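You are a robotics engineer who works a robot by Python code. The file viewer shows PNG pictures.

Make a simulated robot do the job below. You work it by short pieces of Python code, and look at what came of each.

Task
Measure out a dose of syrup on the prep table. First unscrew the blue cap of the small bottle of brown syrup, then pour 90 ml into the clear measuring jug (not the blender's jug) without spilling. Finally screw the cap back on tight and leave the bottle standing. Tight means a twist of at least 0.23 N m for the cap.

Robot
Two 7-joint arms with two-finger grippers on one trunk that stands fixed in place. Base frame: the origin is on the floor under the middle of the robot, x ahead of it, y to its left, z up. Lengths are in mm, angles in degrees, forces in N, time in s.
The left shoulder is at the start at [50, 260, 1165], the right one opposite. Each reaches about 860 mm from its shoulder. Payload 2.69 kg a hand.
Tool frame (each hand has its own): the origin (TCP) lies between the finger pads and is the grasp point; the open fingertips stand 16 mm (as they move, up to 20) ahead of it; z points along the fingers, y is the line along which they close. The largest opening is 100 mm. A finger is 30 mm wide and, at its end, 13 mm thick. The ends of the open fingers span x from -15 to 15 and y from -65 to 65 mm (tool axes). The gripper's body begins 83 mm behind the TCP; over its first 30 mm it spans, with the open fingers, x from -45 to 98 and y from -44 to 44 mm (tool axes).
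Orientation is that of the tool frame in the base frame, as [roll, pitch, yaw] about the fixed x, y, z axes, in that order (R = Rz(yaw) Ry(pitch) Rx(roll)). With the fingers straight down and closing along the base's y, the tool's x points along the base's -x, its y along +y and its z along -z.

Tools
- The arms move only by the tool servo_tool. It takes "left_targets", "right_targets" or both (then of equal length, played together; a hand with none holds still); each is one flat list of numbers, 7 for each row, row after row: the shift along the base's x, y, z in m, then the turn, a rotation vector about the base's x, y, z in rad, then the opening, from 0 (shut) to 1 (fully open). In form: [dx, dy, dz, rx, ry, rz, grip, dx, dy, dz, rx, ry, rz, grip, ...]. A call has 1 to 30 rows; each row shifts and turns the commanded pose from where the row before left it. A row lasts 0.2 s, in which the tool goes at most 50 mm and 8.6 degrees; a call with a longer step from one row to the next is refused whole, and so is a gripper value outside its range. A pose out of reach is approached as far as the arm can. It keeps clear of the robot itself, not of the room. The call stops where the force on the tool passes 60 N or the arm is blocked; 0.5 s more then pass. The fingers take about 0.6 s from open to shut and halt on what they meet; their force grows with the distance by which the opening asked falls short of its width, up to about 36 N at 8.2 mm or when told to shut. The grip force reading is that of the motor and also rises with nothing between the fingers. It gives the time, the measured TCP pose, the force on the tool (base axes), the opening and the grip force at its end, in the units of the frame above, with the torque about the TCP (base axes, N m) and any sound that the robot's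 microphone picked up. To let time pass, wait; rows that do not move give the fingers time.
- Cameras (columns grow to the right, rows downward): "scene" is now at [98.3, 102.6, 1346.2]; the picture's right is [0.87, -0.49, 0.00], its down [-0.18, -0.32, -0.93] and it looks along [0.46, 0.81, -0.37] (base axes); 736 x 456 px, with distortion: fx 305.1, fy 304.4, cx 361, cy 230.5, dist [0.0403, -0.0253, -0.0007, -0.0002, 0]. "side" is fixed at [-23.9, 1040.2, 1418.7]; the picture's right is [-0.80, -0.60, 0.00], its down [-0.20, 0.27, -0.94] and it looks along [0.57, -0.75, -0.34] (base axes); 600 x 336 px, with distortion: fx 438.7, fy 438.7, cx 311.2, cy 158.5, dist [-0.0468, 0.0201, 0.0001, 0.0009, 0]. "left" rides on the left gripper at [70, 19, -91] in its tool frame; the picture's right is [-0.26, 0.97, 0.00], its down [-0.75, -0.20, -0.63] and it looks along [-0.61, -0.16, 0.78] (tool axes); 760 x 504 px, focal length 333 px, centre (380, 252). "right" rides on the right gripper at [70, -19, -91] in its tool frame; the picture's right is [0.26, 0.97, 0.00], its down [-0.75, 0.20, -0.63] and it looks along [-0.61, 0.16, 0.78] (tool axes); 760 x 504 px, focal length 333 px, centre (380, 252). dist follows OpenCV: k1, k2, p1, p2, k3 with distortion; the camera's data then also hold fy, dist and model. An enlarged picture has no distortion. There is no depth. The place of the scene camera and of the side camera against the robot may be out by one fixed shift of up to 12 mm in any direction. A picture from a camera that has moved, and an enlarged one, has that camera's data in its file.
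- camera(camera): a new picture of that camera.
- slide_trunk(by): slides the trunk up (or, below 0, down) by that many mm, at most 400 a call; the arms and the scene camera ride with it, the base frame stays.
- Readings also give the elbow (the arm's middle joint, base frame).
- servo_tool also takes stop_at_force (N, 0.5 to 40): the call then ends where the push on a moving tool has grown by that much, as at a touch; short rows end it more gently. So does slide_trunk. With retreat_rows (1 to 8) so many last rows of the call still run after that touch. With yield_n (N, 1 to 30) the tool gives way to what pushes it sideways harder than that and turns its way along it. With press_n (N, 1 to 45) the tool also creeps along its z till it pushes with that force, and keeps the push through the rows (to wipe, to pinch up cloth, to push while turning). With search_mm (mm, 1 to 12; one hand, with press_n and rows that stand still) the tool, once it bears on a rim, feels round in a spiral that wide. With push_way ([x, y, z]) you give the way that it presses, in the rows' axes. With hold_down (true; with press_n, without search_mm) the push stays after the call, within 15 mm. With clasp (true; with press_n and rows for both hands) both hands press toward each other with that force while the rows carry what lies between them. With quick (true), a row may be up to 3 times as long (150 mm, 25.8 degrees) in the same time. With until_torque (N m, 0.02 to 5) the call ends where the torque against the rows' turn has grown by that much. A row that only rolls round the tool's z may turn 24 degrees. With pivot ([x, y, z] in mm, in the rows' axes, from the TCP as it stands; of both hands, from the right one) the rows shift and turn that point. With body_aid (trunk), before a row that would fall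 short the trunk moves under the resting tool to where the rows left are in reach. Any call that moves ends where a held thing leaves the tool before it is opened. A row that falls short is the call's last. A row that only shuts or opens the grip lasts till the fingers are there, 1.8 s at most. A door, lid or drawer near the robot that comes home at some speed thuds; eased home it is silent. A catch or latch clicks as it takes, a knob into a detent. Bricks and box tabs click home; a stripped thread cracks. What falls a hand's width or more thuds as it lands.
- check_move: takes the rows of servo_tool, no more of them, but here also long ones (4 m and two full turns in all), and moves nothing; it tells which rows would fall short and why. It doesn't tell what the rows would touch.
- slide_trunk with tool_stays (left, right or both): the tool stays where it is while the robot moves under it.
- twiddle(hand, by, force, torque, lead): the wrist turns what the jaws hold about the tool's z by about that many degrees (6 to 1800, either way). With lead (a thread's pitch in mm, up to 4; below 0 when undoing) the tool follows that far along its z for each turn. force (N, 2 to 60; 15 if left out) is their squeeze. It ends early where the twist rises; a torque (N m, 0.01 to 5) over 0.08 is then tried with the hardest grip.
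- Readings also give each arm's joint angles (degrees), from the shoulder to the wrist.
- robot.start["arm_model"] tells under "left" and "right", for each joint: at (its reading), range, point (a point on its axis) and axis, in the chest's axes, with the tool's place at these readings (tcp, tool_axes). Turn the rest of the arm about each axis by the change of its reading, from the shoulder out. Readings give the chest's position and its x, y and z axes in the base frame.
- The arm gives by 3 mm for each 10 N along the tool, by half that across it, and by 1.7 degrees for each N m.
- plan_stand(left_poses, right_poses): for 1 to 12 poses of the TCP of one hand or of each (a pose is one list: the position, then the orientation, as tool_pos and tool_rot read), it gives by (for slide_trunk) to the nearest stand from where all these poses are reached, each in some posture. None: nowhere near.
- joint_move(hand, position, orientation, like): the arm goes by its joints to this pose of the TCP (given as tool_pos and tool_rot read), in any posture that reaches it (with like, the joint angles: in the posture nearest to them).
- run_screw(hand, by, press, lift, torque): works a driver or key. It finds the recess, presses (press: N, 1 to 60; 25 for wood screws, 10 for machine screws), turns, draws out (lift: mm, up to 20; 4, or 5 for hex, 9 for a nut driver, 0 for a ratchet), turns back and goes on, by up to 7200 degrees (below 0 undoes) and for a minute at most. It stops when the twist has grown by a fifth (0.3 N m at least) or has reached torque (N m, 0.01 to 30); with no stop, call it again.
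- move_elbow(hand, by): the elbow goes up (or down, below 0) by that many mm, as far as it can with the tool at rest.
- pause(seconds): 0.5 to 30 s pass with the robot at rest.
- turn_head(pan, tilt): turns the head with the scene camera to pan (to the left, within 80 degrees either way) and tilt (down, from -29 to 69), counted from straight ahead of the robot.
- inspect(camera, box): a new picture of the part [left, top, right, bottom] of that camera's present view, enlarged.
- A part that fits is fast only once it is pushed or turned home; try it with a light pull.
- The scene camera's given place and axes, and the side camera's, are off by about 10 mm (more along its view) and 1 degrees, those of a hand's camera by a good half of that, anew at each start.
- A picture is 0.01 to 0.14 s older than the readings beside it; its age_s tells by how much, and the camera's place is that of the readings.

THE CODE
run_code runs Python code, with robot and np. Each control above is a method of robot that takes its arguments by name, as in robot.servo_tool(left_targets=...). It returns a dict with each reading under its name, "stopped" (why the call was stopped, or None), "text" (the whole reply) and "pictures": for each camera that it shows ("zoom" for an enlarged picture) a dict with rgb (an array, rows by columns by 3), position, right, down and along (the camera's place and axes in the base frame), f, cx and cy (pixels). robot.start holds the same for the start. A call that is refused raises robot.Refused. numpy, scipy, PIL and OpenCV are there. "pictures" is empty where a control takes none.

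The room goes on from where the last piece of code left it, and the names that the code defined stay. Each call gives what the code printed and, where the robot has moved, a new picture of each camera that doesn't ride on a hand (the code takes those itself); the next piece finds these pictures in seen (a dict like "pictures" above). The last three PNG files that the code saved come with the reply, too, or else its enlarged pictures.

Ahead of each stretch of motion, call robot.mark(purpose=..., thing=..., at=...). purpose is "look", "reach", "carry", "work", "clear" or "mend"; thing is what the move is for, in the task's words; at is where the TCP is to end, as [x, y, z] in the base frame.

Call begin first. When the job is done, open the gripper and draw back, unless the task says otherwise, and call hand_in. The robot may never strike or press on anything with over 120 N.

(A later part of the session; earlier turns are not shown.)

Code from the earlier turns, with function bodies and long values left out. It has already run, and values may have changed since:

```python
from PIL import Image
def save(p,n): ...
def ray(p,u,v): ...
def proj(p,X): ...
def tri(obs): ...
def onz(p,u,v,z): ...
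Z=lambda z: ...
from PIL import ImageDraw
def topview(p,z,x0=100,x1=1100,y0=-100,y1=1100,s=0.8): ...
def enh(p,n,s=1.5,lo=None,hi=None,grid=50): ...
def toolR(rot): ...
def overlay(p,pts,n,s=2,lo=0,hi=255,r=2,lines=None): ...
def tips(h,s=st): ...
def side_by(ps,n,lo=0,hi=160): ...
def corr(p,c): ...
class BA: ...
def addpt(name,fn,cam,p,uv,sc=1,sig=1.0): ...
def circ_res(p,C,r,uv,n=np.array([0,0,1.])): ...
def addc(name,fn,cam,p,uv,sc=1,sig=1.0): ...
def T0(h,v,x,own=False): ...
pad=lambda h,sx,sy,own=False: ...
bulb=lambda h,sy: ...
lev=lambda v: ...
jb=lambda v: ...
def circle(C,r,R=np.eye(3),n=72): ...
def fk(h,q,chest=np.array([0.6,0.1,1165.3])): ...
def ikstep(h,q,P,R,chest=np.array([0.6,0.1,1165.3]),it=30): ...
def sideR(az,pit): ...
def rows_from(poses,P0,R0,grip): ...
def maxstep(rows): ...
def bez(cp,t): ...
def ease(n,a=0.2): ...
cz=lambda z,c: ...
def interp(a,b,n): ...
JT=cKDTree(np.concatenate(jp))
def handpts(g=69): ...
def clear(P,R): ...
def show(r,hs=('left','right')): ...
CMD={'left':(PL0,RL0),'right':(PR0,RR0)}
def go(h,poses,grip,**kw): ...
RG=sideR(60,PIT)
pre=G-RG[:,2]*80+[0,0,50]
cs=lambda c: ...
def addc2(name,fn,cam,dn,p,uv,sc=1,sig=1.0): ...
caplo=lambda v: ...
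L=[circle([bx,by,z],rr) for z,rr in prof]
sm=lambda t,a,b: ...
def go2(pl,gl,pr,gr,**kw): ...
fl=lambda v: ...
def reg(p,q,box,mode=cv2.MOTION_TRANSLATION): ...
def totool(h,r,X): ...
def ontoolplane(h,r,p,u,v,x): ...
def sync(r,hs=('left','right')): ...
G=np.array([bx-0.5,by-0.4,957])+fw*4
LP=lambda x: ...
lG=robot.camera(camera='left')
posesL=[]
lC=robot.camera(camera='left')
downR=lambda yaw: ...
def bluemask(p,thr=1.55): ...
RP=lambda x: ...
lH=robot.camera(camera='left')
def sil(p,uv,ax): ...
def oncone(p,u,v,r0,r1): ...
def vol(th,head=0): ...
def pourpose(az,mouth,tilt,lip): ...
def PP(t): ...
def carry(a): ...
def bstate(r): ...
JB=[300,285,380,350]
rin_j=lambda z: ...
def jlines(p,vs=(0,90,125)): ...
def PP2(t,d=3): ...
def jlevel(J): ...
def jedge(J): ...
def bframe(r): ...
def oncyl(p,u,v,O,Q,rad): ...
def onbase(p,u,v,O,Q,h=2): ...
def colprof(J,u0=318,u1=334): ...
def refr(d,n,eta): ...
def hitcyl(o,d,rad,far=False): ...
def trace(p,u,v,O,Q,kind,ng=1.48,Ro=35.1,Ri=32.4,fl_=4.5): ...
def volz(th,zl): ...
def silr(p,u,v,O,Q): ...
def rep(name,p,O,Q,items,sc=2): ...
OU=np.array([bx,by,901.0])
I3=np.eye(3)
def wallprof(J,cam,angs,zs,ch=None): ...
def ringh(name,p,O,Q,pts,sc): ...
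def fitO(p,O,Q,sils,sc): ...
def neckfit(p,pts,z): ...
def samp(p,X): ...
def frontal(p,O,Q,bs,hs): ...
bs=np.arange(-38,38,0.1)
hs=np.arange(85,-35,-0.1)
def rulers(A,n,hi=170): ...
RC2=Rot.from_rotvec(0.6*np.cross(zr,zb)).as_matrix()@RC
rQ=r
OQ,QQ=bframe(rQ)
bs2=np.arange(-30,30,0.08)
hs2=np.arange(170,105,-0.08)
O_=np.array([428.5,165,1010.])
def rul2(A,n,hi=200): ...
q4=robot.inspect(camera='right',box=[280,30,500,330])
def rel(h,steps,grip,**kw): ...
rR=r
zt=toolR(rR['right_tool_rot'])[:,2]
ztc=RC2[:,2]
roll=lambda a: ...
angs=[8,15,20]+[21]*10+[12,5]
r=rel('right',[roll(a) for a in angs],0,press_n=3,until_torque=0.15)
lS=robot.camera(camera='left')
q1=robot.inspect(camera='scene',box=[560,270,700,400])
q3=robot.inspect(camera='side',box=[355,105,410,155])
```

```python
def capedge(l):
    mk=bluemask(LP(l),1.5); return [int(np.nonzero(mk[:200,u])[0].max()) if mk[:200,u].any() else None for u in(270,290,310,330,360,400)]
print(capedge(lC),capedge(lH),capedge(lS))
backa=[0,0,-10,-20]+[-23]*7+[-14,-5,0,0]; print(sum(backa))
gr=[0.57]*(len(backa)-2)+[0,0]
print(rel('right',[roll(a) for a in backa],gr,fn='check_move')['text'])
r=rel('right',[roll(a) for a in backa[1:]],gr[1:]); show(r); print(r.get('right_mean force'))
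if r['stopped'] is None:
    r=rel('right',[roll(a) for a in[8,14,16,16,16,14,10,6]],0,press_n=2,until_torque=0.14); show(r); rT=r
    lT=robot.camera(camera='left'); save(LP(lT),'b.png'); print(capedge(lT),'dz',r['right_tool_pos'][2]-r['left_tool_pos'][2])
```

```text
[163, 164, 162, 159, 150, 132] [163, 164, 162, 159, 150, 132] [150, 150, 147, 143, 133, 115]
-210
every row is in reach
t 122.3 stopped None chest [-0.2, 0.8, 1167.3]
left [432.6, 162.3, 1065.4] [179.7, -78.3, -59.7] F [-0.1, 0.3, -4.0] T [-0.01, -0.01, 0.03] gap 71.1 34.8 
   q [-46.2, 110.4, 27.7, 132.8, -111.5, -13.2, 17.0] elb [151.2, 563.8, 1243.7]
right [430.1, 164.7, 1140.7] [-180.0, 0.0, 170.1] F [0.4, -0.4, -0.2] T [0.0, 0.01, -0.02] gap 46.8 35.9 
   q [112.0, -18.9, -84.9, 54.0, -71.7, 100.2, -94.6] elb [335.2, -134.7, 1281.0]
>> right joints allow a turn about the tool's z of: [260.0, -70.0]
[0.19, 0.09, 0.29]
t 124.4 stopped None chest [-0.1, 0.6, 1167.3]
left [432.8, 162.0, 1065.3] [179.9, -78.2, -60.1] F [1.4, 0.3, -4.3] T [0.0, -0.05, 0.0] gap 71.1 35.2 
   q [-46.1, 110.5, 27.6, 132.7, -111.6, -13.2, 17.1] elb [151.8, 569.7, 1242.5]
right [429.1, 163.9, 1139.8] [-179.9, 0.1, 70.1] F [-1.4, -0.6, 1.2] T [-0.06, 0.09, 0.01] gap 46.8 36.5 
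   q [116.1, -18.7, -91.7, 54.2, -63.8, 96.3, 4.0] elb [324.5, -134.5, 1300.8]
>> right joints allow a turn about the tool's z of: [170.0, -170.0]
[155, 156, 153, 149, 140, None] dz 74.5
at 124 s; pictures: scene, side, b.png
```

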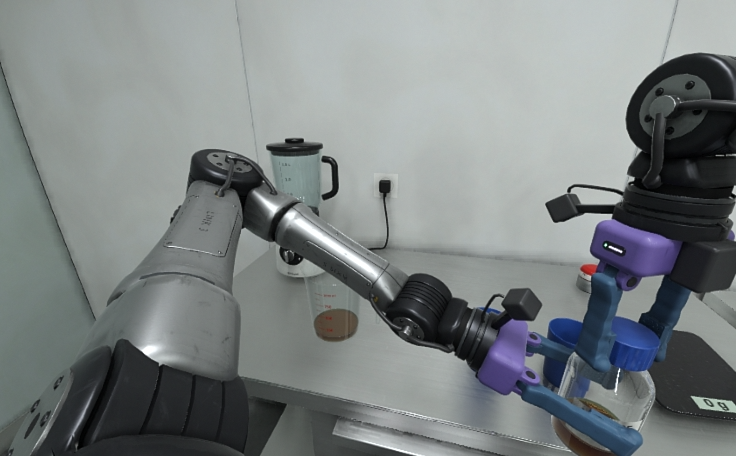

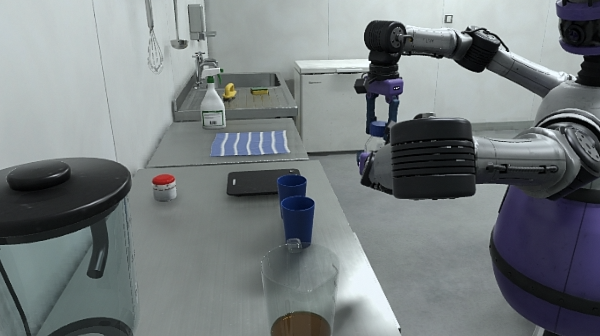

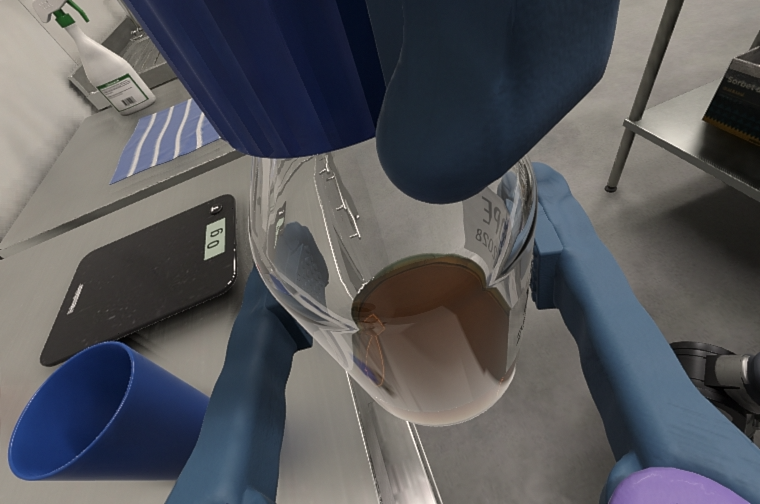

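```python
angs=[8,14,16,16,14,10,8,6,5]+[4]*17; print(sum(angs),rel('right',[roll(a) for a in angs],0,fn='check_move')['text'])
r=rel('right',[roll(a) for a in angs],0,press_n=2,until_torque=0.16); show(r); rU=r
lU=robot.camera(camera='left'); save(LP(lU),'b.png'); print(capedge(lU),'dz',r['right_tool_pos'][2]-r['left_tool_pos'][2])
q3=robot.inspect(camera='side',box=[355,105,410,155]); enh(Z(q3),'a.png',2,0,220)
```

```text
165 every row is in reach
t 125.9 stopped stopped in row 6 (right hand): the torque grew by the amount asked; the commanded pose is now the measured one chest [-0.4, 1.1, 1167.3]
left [430.1, 161.6, 1066.6] [179.5, -78.3, -59.5] F [0.3, -0.4, -4.5] T [-0.08, 0.0, 0.31] gap 71.1 34.7 
   q [-46.1, 110.4, 27.9, 132.8, -111.3, -13.0, 17.0] elb [152.6, 569.3, 1242.1]
right [431.0, 163.9, 1140.1] [179.9, 0.3, 20.2] F [-0.1, 0.9, 1.5] T [0.07, -0.03, -0.37] gap 46.8 35.6 
   q [118.7, -19.0, -95.7, 53.9, -59.1, 94.3, 52.5] elb [317.8, -132.3, 1312.6]
>> right joints allow a turn about the tool's z of: [120.0, -220.0]
>> stopped in row 6 (right hand): the torque grew by the amount asked; the commanded pose is now the measured one
[None, None, None, None, 60, 118] dz 73.5
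at 126 s; pictures: scene, side, b.png, a.png
```

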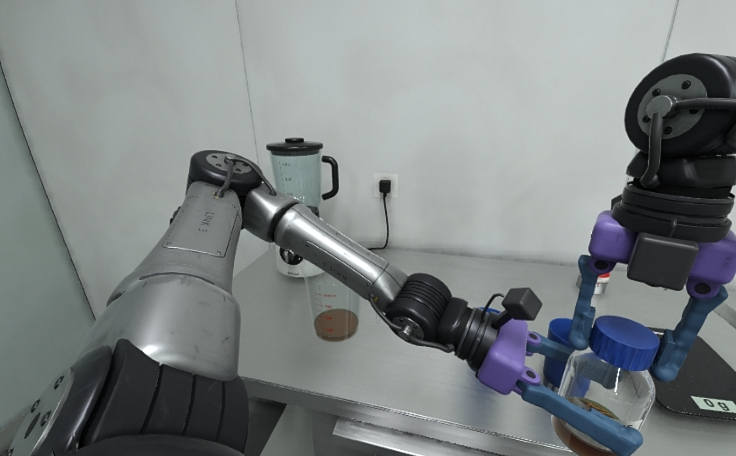

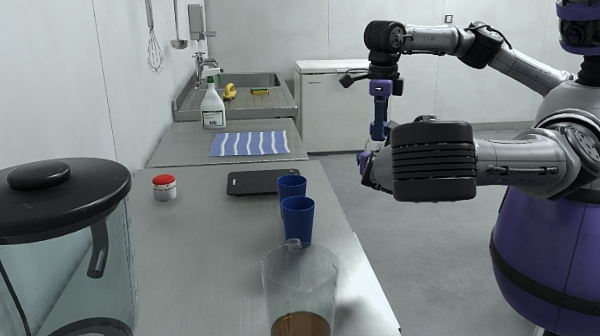

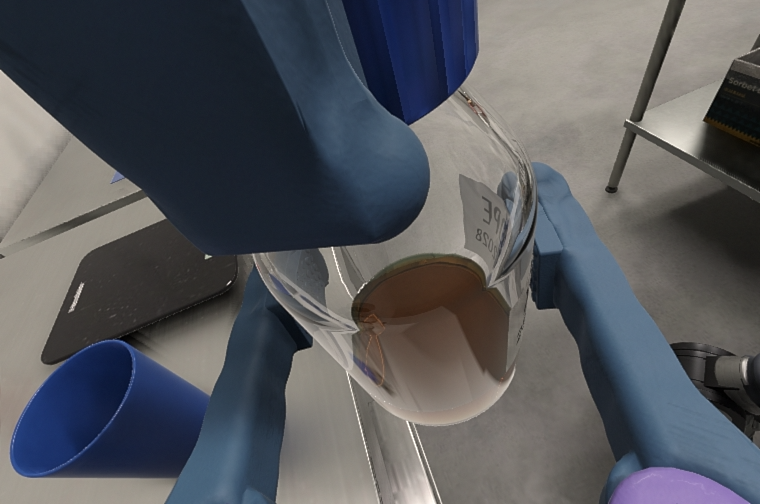

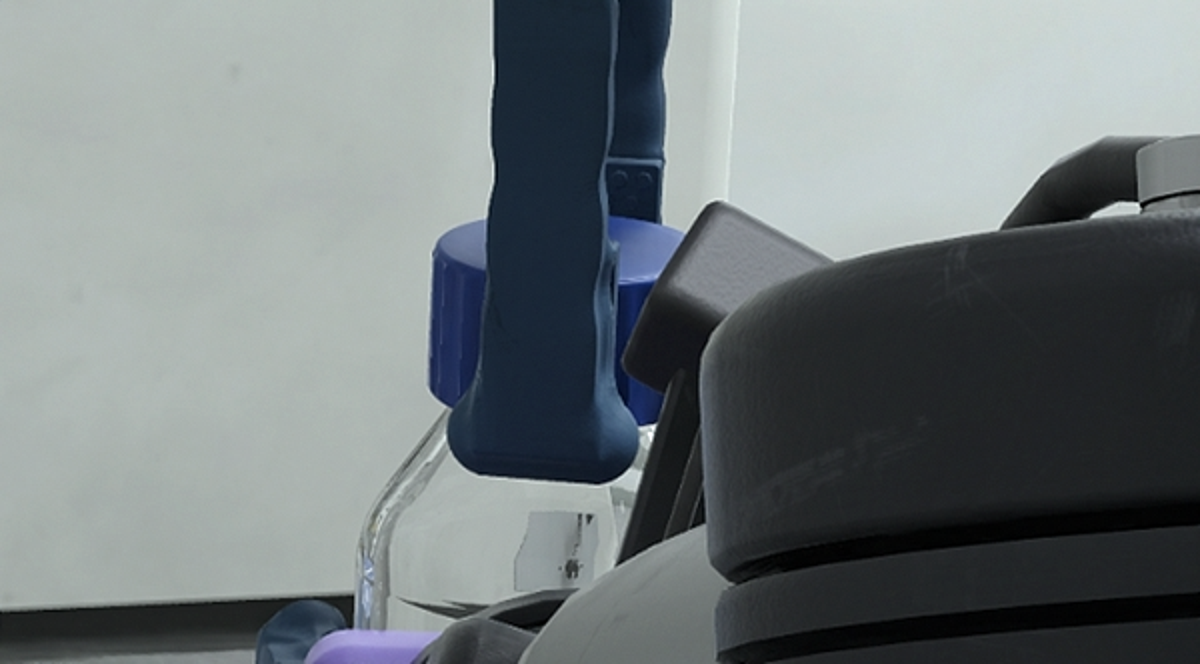

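```python
def capedge2(l,us=(410,420,430,440,450)):
    a=np.asarray(LP(l)['rgb']).astype(float); out=[]
    for u in us:
        c=a[:200,u,0]; mk=bluemask(LP(l),1.5)[:200,u]
        if not mk.any(): out.append(None); continue
        v=np.nonzero(mk)[0].max(); g=np.clip(np.diff(c[v-3:v+6]),0,None)**2; out.append(round(float(v-2.5+(g*np.arange(8)).sum()/g.sum()),1))
    return out
for nm,l in(('closed',lC),('closedG',lG),('270',lS),('now',lU)): print(nm,capedge2(l))
im=Image.new('RGB',(1500,1000))
for i,l in enumerate((lC,lU,lS,lT)):
    im.paste(Image.fromarray((np.clip(np.asarray(LP(l)['rgb'])[60:185,330:518]/170,0,1)*255).astype(np.uint8)).resize((750,500),Image.BICUBIC),((i%2)*750,(i//2)*500))
im.save('a.png')
q1=robot.inspect(camera='scene',box=[560,300,700,400]); enh(Z(q1),'b.png',2,0,200)
```

```text
closed [129.0, 123.0, 116.3, 108.9, 100.3]
closedG [129.9, 124.1, 117.4, 110.1, 101.5]
270 [112.2, 106.2, 99.5, 91.9, 83.6]
now [124.2, 118.2, 111.5, 104.1, 95.6]
at 126 s; pictures: a.png, b.png
```

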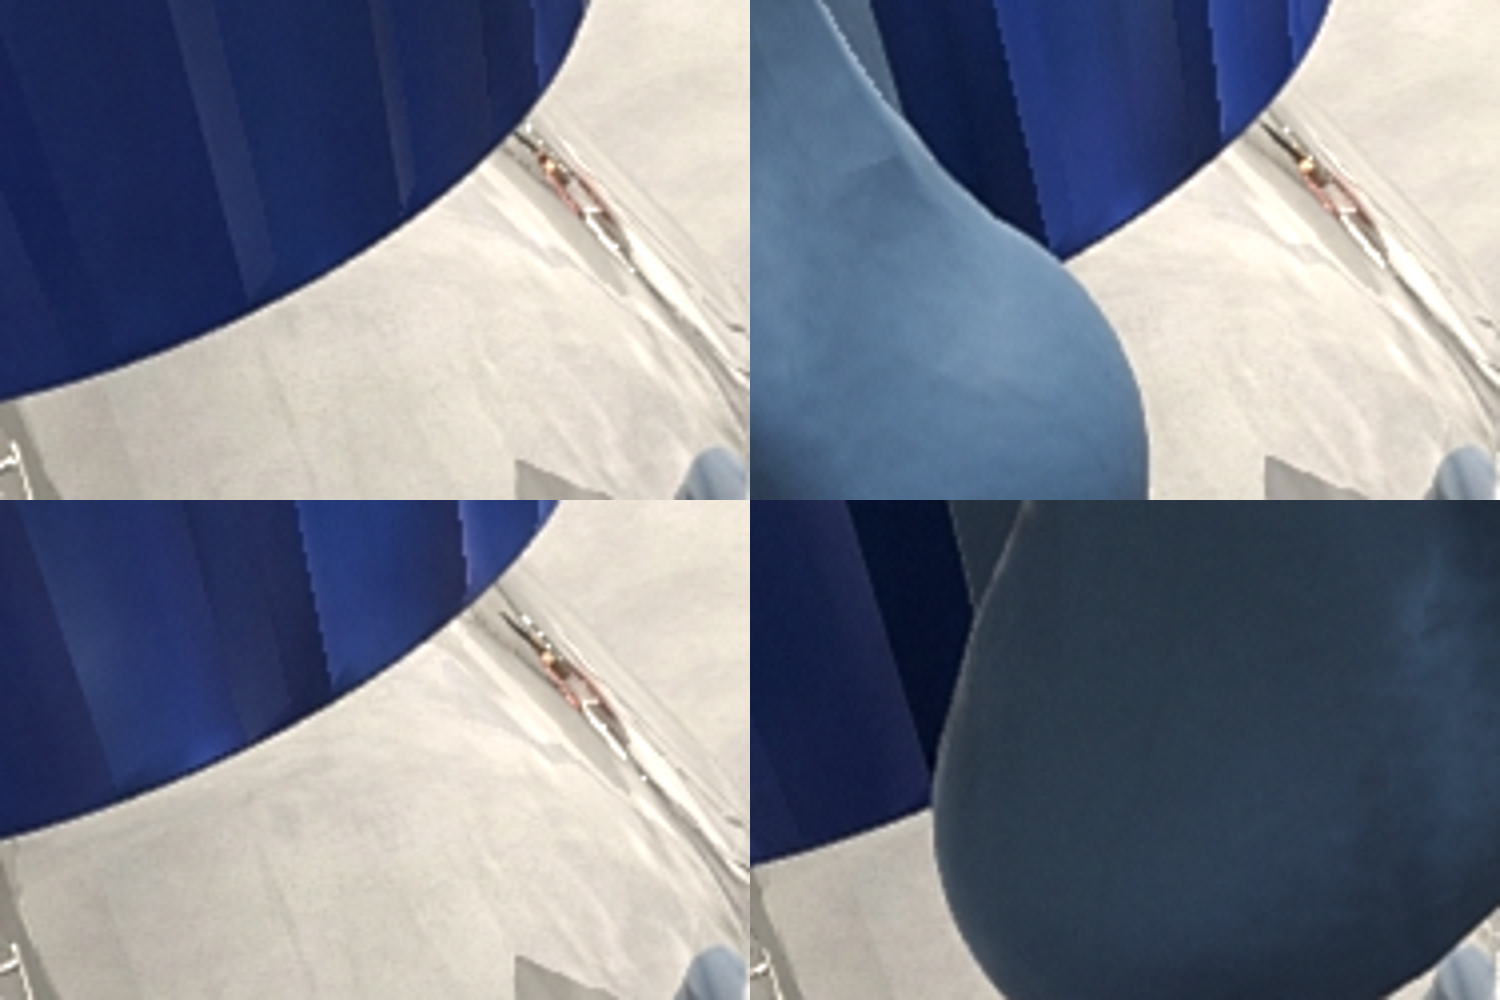

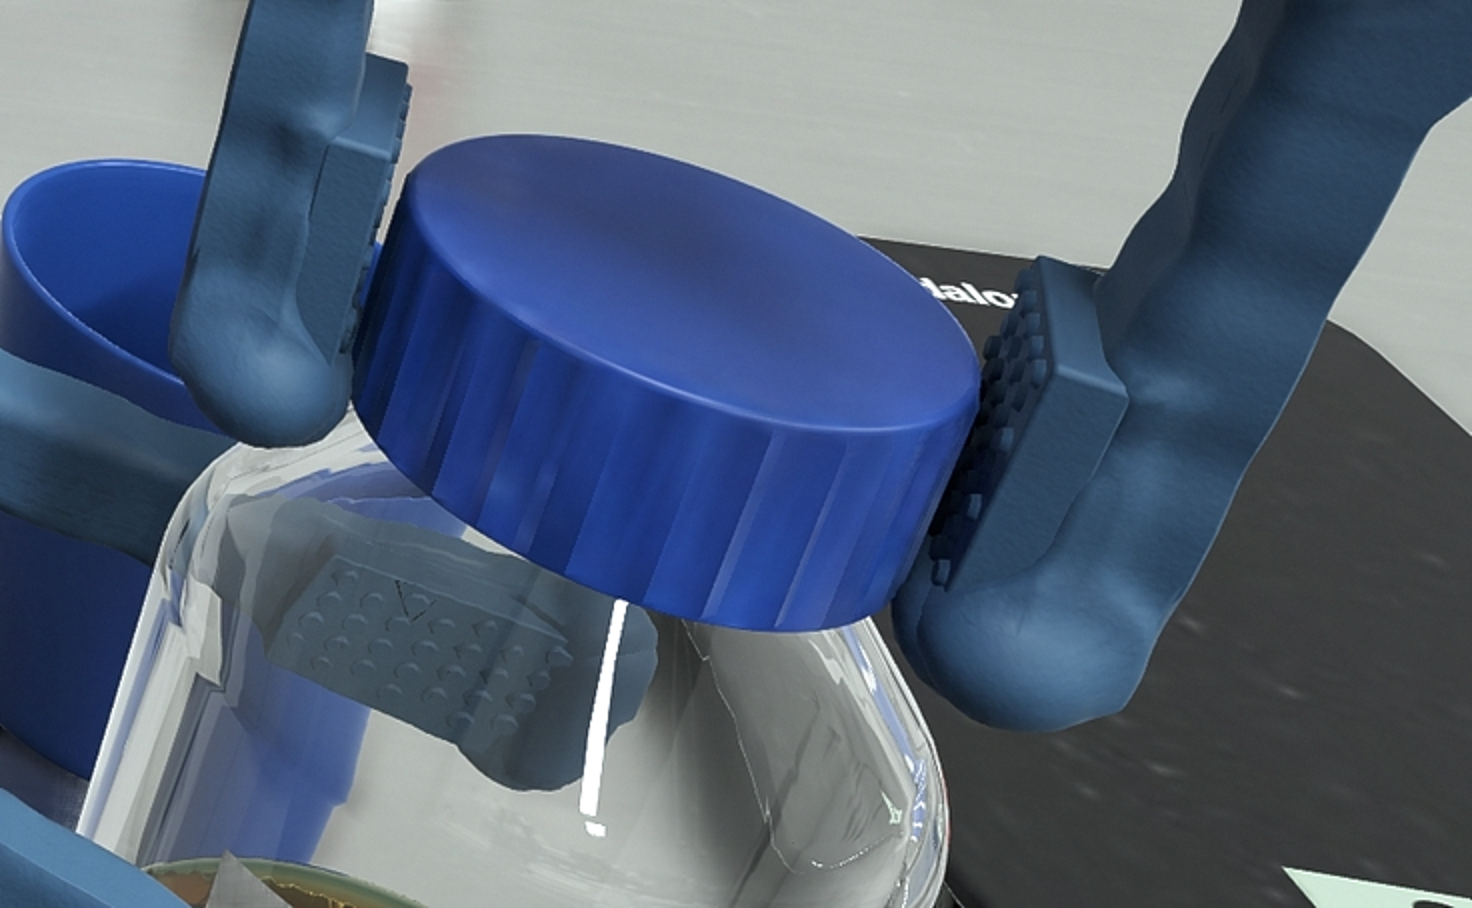

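```python
ztc=toolR(rU['right_tool_rot'])[:,2]
robot.mark(purpose='work',thing='blue cap',at=[430.0,164.5,1145.0])
r=rel('right',[[0,0,0],[-0.3,0.2,2.5],[-0.3,0.2,2.5],[0,0,0],[0,0,0]],[0.56,0.56,0.56,0,0]); show(r); print(r.get('right_mean force'))
if r['stopped'] is None:
    r=rel('right',[roll(2.5)]*30,0,until_torque=0.3); show(r); rV=r
    lV=robot.camera(camera='left'); save(LP(lV),'b.png'); print(capedge2(lV),capedge(lV),'dz',r['right_tool_pos'][2]-r['left_tool_pos'][2])
```

```text
t 128.5 stopped None chest [-0.2, 0.8, 1167.3]
left [430.3, 161.2, 1066.4] [178.8, -78.2, -59.2] F [0.7, 0.7, -2.9] T [-0.06, 0.03, 0.01] gap 71.1 35.1 
   q [-45.5, 111.0, 26.9, 132.5, -112.2, -13.9, 18.2] elb [153.8, 562.5, 1242.3]
right [429.7, 165.8, 1144.8] [179.8, 0.5, 20.8] F [-1.1, -0.9, -0.4] T [0.0, 0.04, 0.01] gap 46.8 35.8 
   q [119.0, -19.2, -95.3, 53.3, -59.0, 95.0, 51.7] elb [320.6, -133.8, 1311.4]
>> right joints allow a turn about the tool's z of: [120.0, -220.0]
[-0.34, -0.71, 0.29]
t 129.5 stopped stopped in row 3 (right hand): the torque grew by the amount asked; the commanded pose is now the measured one chest [-0.3, 0.9, 1167.3]
left [430.7, 161.7, 1065.4] [178.2, -78.3, -58.9] F [-0.4, -1.5, -5.4] T [0.06, -0.03, 0.32] gap 71.1 34.9 
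   q [-45.3, 111.4, 26.5, 132.4, -112.6, -14.4, 18.7] elb [158.0, 563.5, 1246.4]
right [429.8, 165.7, 1144.7] [179.8, 0.5, 18.3] F [-0.1, 0.5, 0.3] T [-0.02, 0.01, -0.32] gap 46.8 35.5 
   q [119.1, -19.3, -95.6, 53.1, -58.7, 95.0, 54.0] elb [316.3, -131.0, 1313.9]
>> right joints allow a turn about the tool's z of: [120.0, -230.0]
>> stopped in row 3 (right hand): the torque grew by the amount asked; the commanded pose is now the measured one
[98.6, 119.8, 113.2, 105.7, 97.4] [None, None, None, None, 47, 84] dz 79.29999999999995
at 129 s; pictures: scene, side, b.png
```

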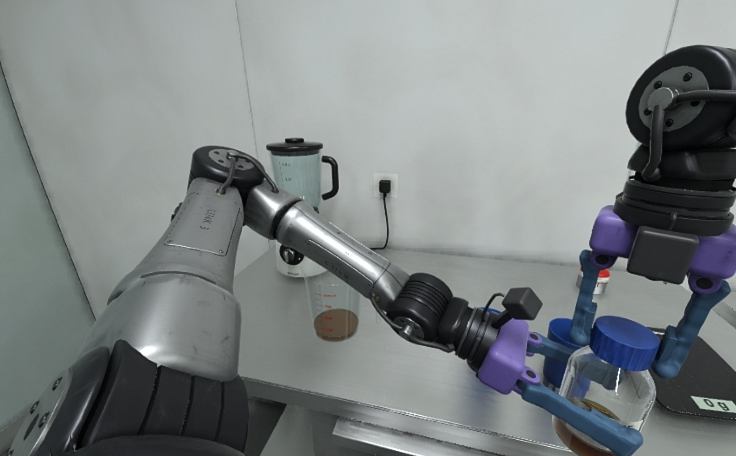

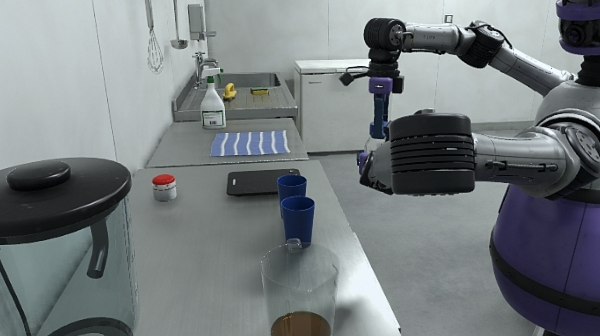

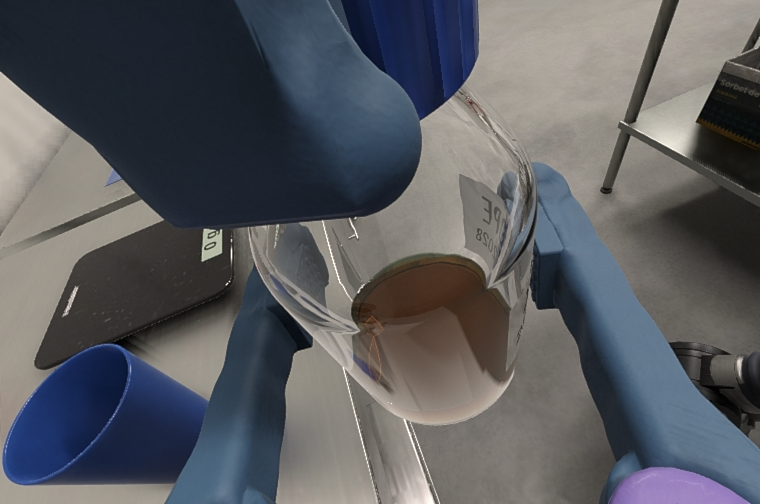

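```python
r=rel('right',[roll(1.2)]*3+[roll(0)]*2,0); show(r); rW=r
lW=robot.camera(camera='left'); print(capedge2(lW))
im=Image.new('RGB',(1500,500))
for i,l in enumerate((lU,lV,lW)):
    im.paste(Image.fromarray((np.clip(np.asarray(LP(l)['rgb'])[20:145,380:505]/150,0,1)*255).astype(np.uint8)).resize((500,500),Image.BICUBIC),(i*500,0))
im.save('a.png')
```

```text
t 130.5 stopped None chest [-0.2, 0.8, 1167.3]
left [431.8, 159.5, 1065.8] [178.1, -78.6, -59.8] F [-0.4, 0.5, -3.5] T [-0.05, 0.0, -0.36] gap 71.1 35.4 
   q [-44.5, 112.6, 25.1, 131.8, -114.3, -16.4, 20.5] elb [157.5, 562.7, 1252.3]
right [429.0, 164.4, 1144.3] [179.5, 0.3, 15.7] F [1.2, -0.3, -0.1] T [-0.03, -0.03, 0.35] gap 46.8 36.2 
   q [119.3, -19.3, -95.9, 53.3, -58.4, 94.9, 56.7] elb [317.1, -132.0, 1314.8]
>> right joints allow a turn about the tool's z of: [120.0, -230.0]
[121.4, 120.0, 113.3, 105.9, 97.4]
at 131 s; pictures: scene, side, a.png
```

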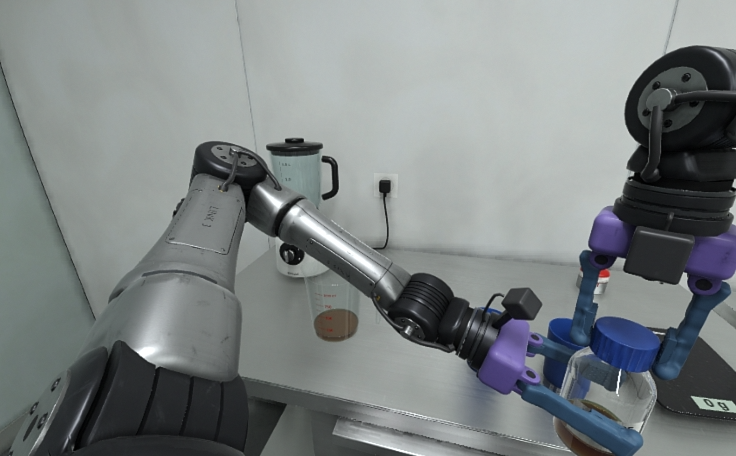

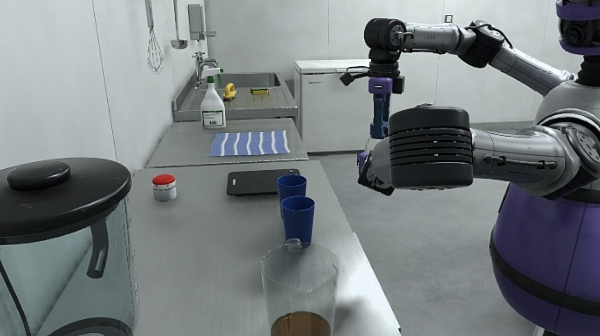

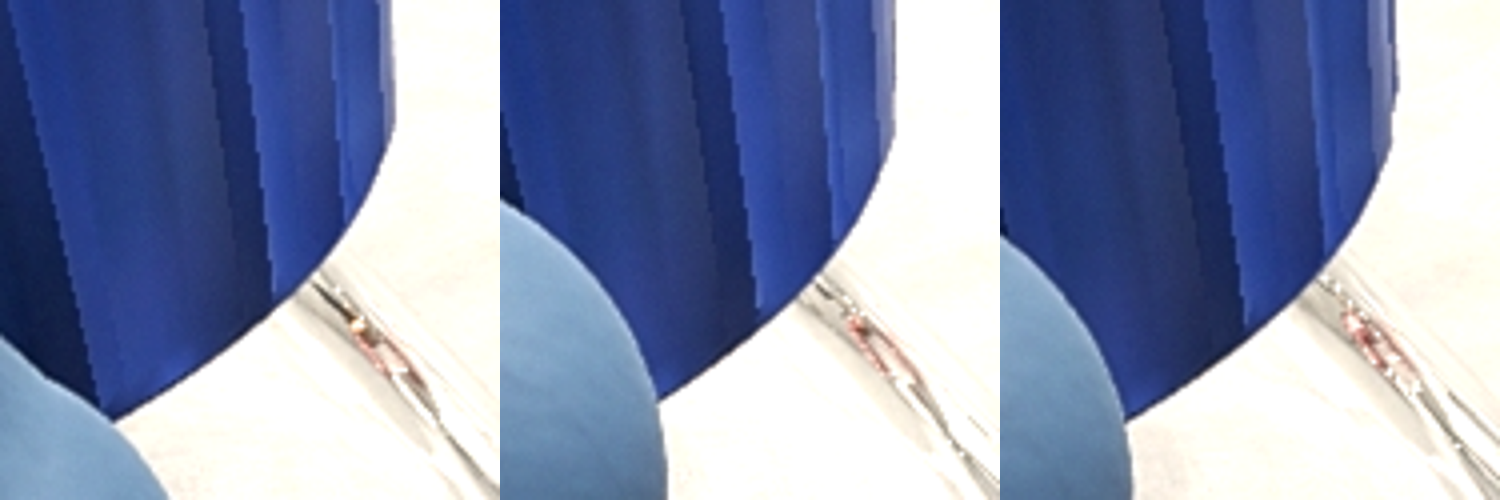

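```python
r=rel('right',[roll(2.0)]*5+[roll(0)]*2,0); show(r); rX=r
lX=robot.camera(camera='left'); print(capedge2(lX)); save(LP(lX),'a.png')
```

```text
t 132.0 stopped None chest [-0.1, 0.7, 1167.3]
left [431.1, 160.0, 1065.3] [177.6, -78.5, -59.5] F [2.5, 3.5, -3.2] T [-0.26, 0.14, -0.69] gap 71.1 34.7 
   q [-44.4, 112.9, 24.8, 131.7, -114.5, -16.6, 20.8] elb [159.8, 564.0, 1252.9]
right [429.5, 163.7, 1143.0] [179.4, 0.6, 6.2] F [-2.2, -3.7, 0.1] T [-0.01, 0.0, 0.65] gap 46.8 35.8 
   q [119.8, -19.4, -96.8, 53.3, -57.3, 94.6, 65.8] elb [318.1, -133.4, 1315.0]
>> right joints allow a turn about the tool's z of: [110.0, -240.0]
[127.4, 121.4, 114.6, 107.3, 98.7]
at 132 s; pictures: scene, side, a.png
```

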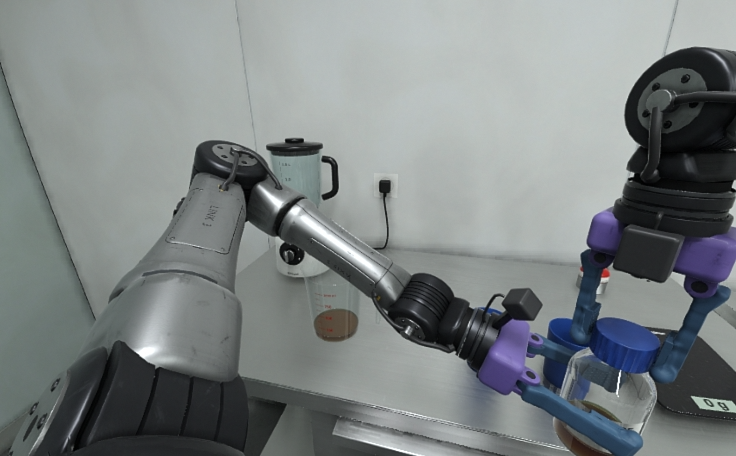

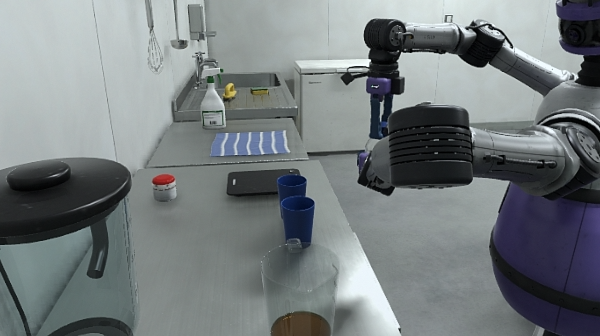

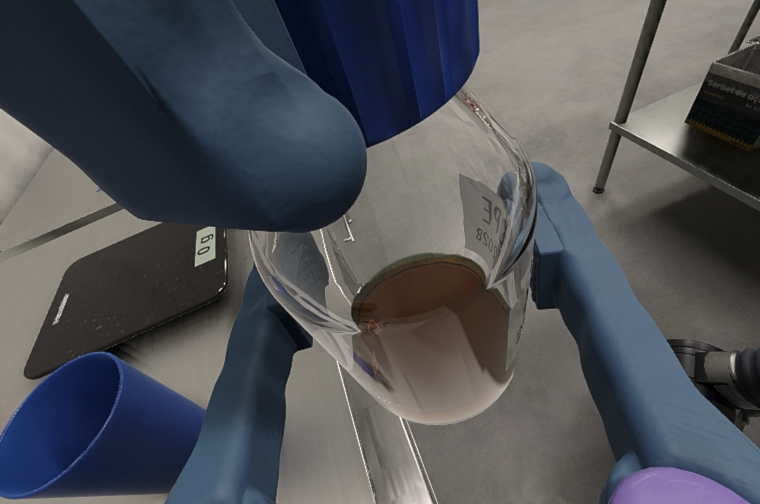

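```python
sync(rX,['right']); P0,R0=CMD['right']; PE=np.array([385,85,1235.])
ps=[(P0,R0)]+[(bez([P0,P0+[0,0,45],P0+[0,0,75],P0+[0,0,90],PE],t),R0) for t in ease(11,0.3)]
gr=[0.58]*5+[0.7,0.85]+[1]*5
print([np.round(p[0]) for p in ps]); ck=robot.check_move(right_targets=rows_from(ps,P0,R0,gr))['text']; print(ck)
if ck.startswith('every'):
    robot.mark(purpose='clear',thing='blue cap',at=fl(PE))
    r=go('right',ps,gr); show(r); rY=r
    lY=robot.camera(camera='left'); print(capedge2(lY),capedge(lY),capedge(lC)); save(LP(lY),'a.png')
```

```text
[array([ 430.,  164., 1143.]), array([ 429.,  164., 1146.]), array([ 429.,  164., 1157.]), array([ 429.,  164., 1172.]), array([ 429.,  163., 1190.]), array([ 428.,  161., 1204.]), array([ 425.,  156., 1216.]), array([ 419.,  145., 1225.]), array([ 409.,  128., 1231.]), array([ 397.,  107., 1234.]), array([ 388.,   91., 1235.]), array([ 385.,   85., 1235.])]
every row is in reach
t 135.3 stopped None chest [-0.2, 0.8, 1167.3]
left [431.4, 160.4, 1066.2] [178.8, -78.2, -59.9] F [0.3, 0.3, -3.6] T [-0.02, -0.04, 0.0] gap 71.1 34.8 
   q [-44.7, 112.1, 25.6, 132.1, -113.5, -15.3, 19.6] elb [159.2, 563.3, 1250.4]
right [384.7, 86.4, 1236.1] [179.8, 0.3, 5.1] F [-0.1, 0.8, 0.1] T [-0.01, -0.01, 0.02] gap 99.8 0.0 
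   q [129.0, -4.1, -89.6, 70.3, -51.9, 100.3, 73.0] elb [303.5, -216.8, 1372.1]
>> right joints allow a turn about the tool's z of: [130.0, -250.0]
[127.4, 121.4, 114.7, 107.3, 98.7] [162, 163, 161, 157, 148, 131] [163, 164, 162, 159, 150, 132]
at 135 s; pictures: scene, side, a.png
```

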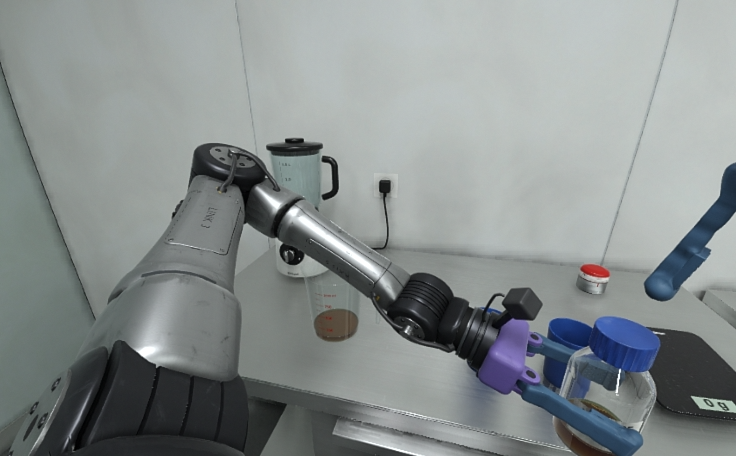

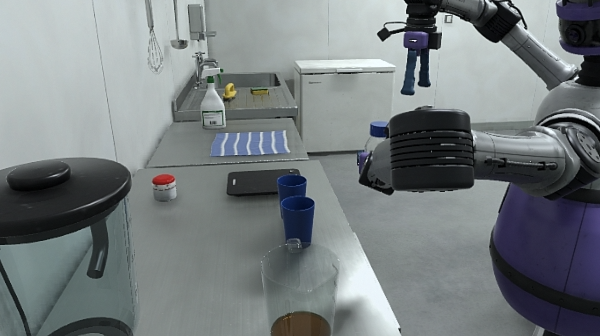

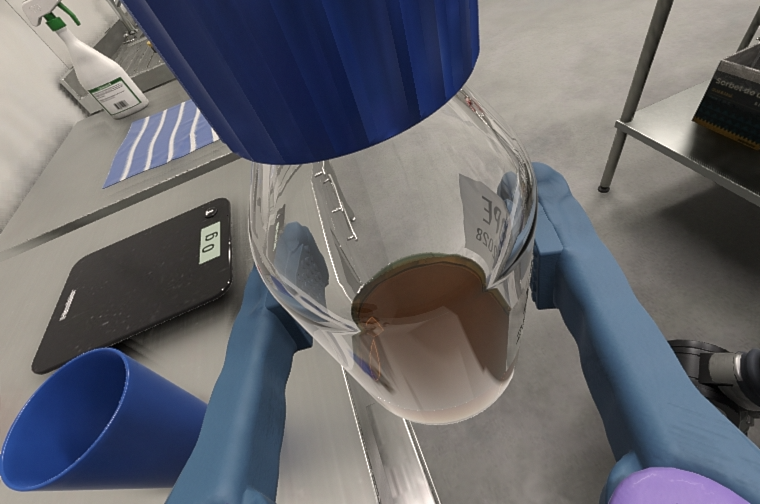

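```python
sync(rY,['left'])
ps=[(P+[0,0,8*np.clip((1097-P[2])/140,0,1)*(i>12)],R) for i,(P,R) in enumerate(posesL[::-1][1:]+[(G,RG)])]
rows=rows_from(ps,*CMD['left'],0); ck=robot.check_move(left_targets=rows)['text']; print(maxstep(rows),ck,ps[-1][0])
if ck.startswith('every'):
    robot.mark(purpose='carry',thing='small bottle of brown syrup',at=fl(G))
    r=go('left',ps,0); show(r,['left']); print(bstate(r)[0],bframe(r)[0])
    if r['stopped'] is None and bstate(r)[0]<1.5:
        r=rel('left',[[0,0,-3],[0,0,-2.5],[0,0,-1.5],[0,0,-1.2],[0,0,-1],[0,0,-1],[0,0,-1]],0,stop_at_force=4); show(r,['left']); rZ=r
        e2=robot.inspect(camera='side',box=[185,212,255,308]); overlay(cz(e2,'side'),None,'a.png',2,0,200,lines=L[:1]+L[-1:])
```

```text
(np.float64(33.21852288029358), np.float64(7.25274725274726)) every row is in reach [527.10649942 588.38310671 965.        ]
t 141.2 stopped None chest [-0.3, -0.1, 1168.6]
left [528.3, 589.1, 963.7] [-179.8, -78.5, 59.9] F [0.5, 0.9, -3.6] T [0.04, -0.02, 0.0] gap 70.6 34.6 
   q [-59.6, 134.0, 11.4, 102.6, 26.0, -81.2, -34.3] elb [260.7, 493.3, 1266.5]
>> left joints allow a turn about the tool's z of: [150.0, -220.0]
0.5016553163322931 [526.51574601 586.07580648 907.66723556]
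t 143.1 stopped stopped in row 7 (left hand): the force on the tool changed by as much as was asked; the commanded pose now lies on the row's line, as far along as the tool got chest [-0.4, -0.2, 1168.5]
left [527.0, 587.5, 956.7] [-179.8, -78.3, 59.7] F [0.8, -0.5, -3.0] T [0.0, -0.03, 0.02] gap 70.6 34.8 
   q [-61.1, 134.2, 11.8, 101.9, 25.8, -81.2, -33.5] elb [263.4, 493.2, 1262.0]
>> left joints allow a turn about the tool's z of: [150.0, -210.0]
>> stopped in row 7 (left hand): the force on the tool changed by as much as was asked; the commanded pose now lies on the row's line, as far along as the tool got
at 143 s; pictures: scene, side, a.png
```

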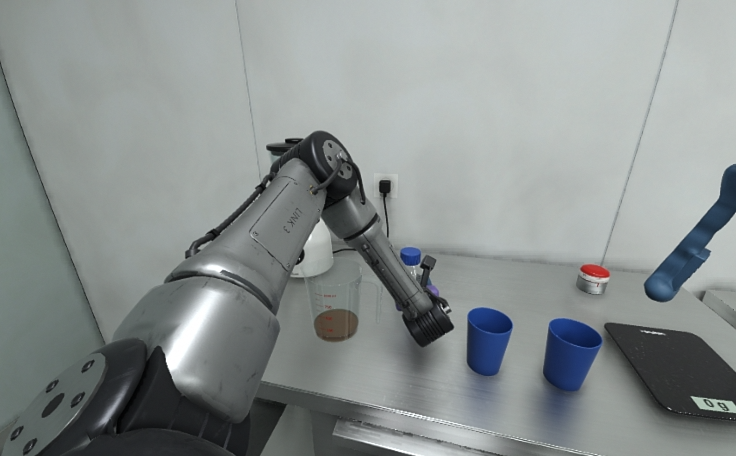

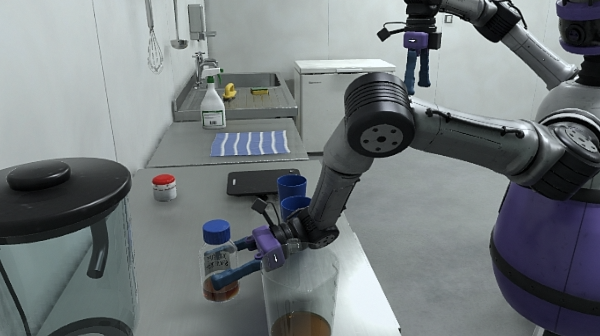

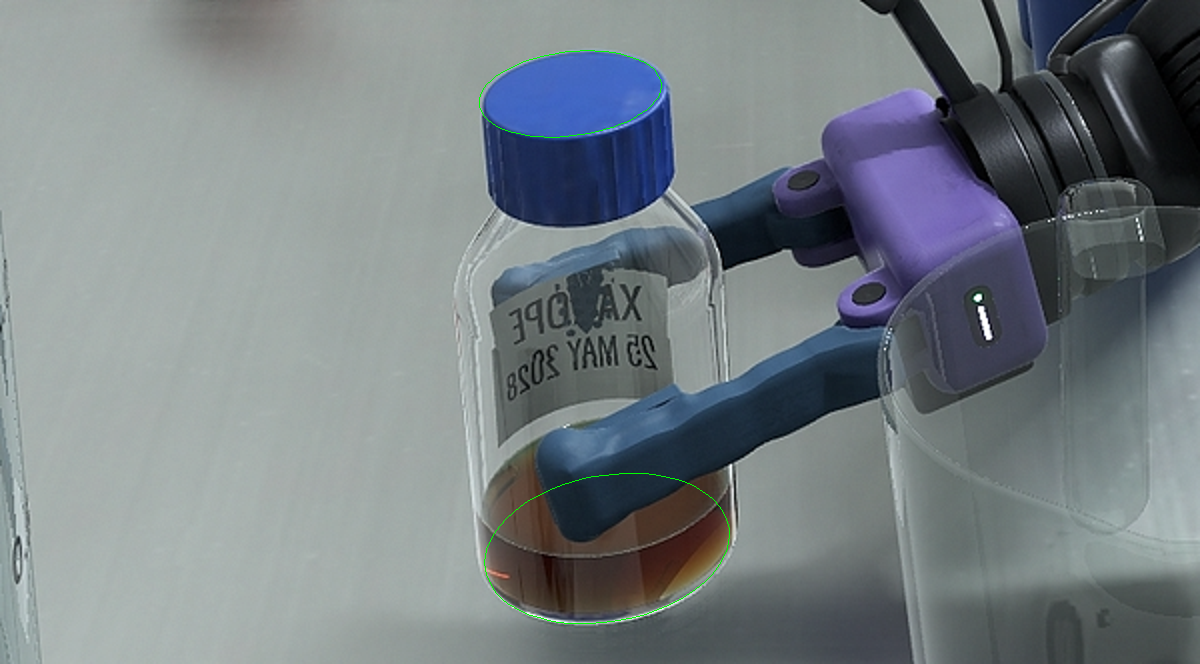

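```python
sync(rZ,['left']); P0,R0=CMD['left']; P0b=P0-[0,0,0.5]; PE=np.array([475,497,1170.])
ps=[(P0b,R0),(P0b,R0)]+[(bez([P0b,P0b-RG[:,2]*60,pre+[0,0,10],PE],t),R0) for t in ease(12,0.3)]
gr=[0.76]+[1]*13
rows=rows_from(ps,P0,R0,gr); ck=robot.check_move(left_targets=rows)['text']
HO=handpts(100); print(maxstep(rows),ck,[round(JT.query(P+HO@R.T)[0].min()) for P,R in ps])
if ck.startswith('every'):
    robot.mark(purpose='clear',thing='small bottle of brown syrup',at=fl(PE))
    r=go('left',ps,gr); show(r)
    f1=robot.inspect(camera='scene',box=[290,230,450,350]); enh(Z(f1),'a.png',2,0,200)
    f2=robot.inspect(camera='side',box=[185,212,255,308]); f3=robot.inspect(camera='scene',box=[380,240,440,315])
    rulers(np.hstack([frontal(cz(f3,'scene'),OU,I3,bs,hs),frontal(cz(f2,'side'),OU,I3,bs,hs)]),'b.png')
    print('jug edge',jedge(robot.inspect(camera='scene',box=JB)))
    f4=robot.inspect(camera='side',box=[170,160,420,336]); enh(Z(f4),'c.png',2,0,230)
```

```text
(np.float64(37.685075068691546), np.float64(0.0)) every row is in reach [30, 30, 30, 30, 30, 28, 24, 20, 23, 41, 70, 93, 109, 115]
t 146.7 stopped None chest [-0.6, -0.3, 1168.4]
left [474.4, 498.8, 1171.6] [-179.7, -78.3, 59.6] F [0.6, 0.5, -0.7] T [-0.04, 0.0, 0.01] gap 100.0 0.0 
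   q [-23.1, 131.9, 16.2, 125.4, 43.6, -94.6, -57.7] elb [154.6, 500.9, 1366.3]
right [384.6, 86.2, 1235.9] [179.7, 0.4, 5.1] F [0.0, 0.4, 0.3] T [-0.03, 0.02, -0.01] gap 99.8 0.0 
   q [129.0, -4.1, -89.7, 70.3, -51.9, 100.4, 72.9] elb [302.8, -215.5, 1375.6]
>> left joints allow a turn about the tool's z of: [120.0, -250.0]
jug edge 916.8
at 147 s; pictures: scene, side, a.png, b.png, c.png
```

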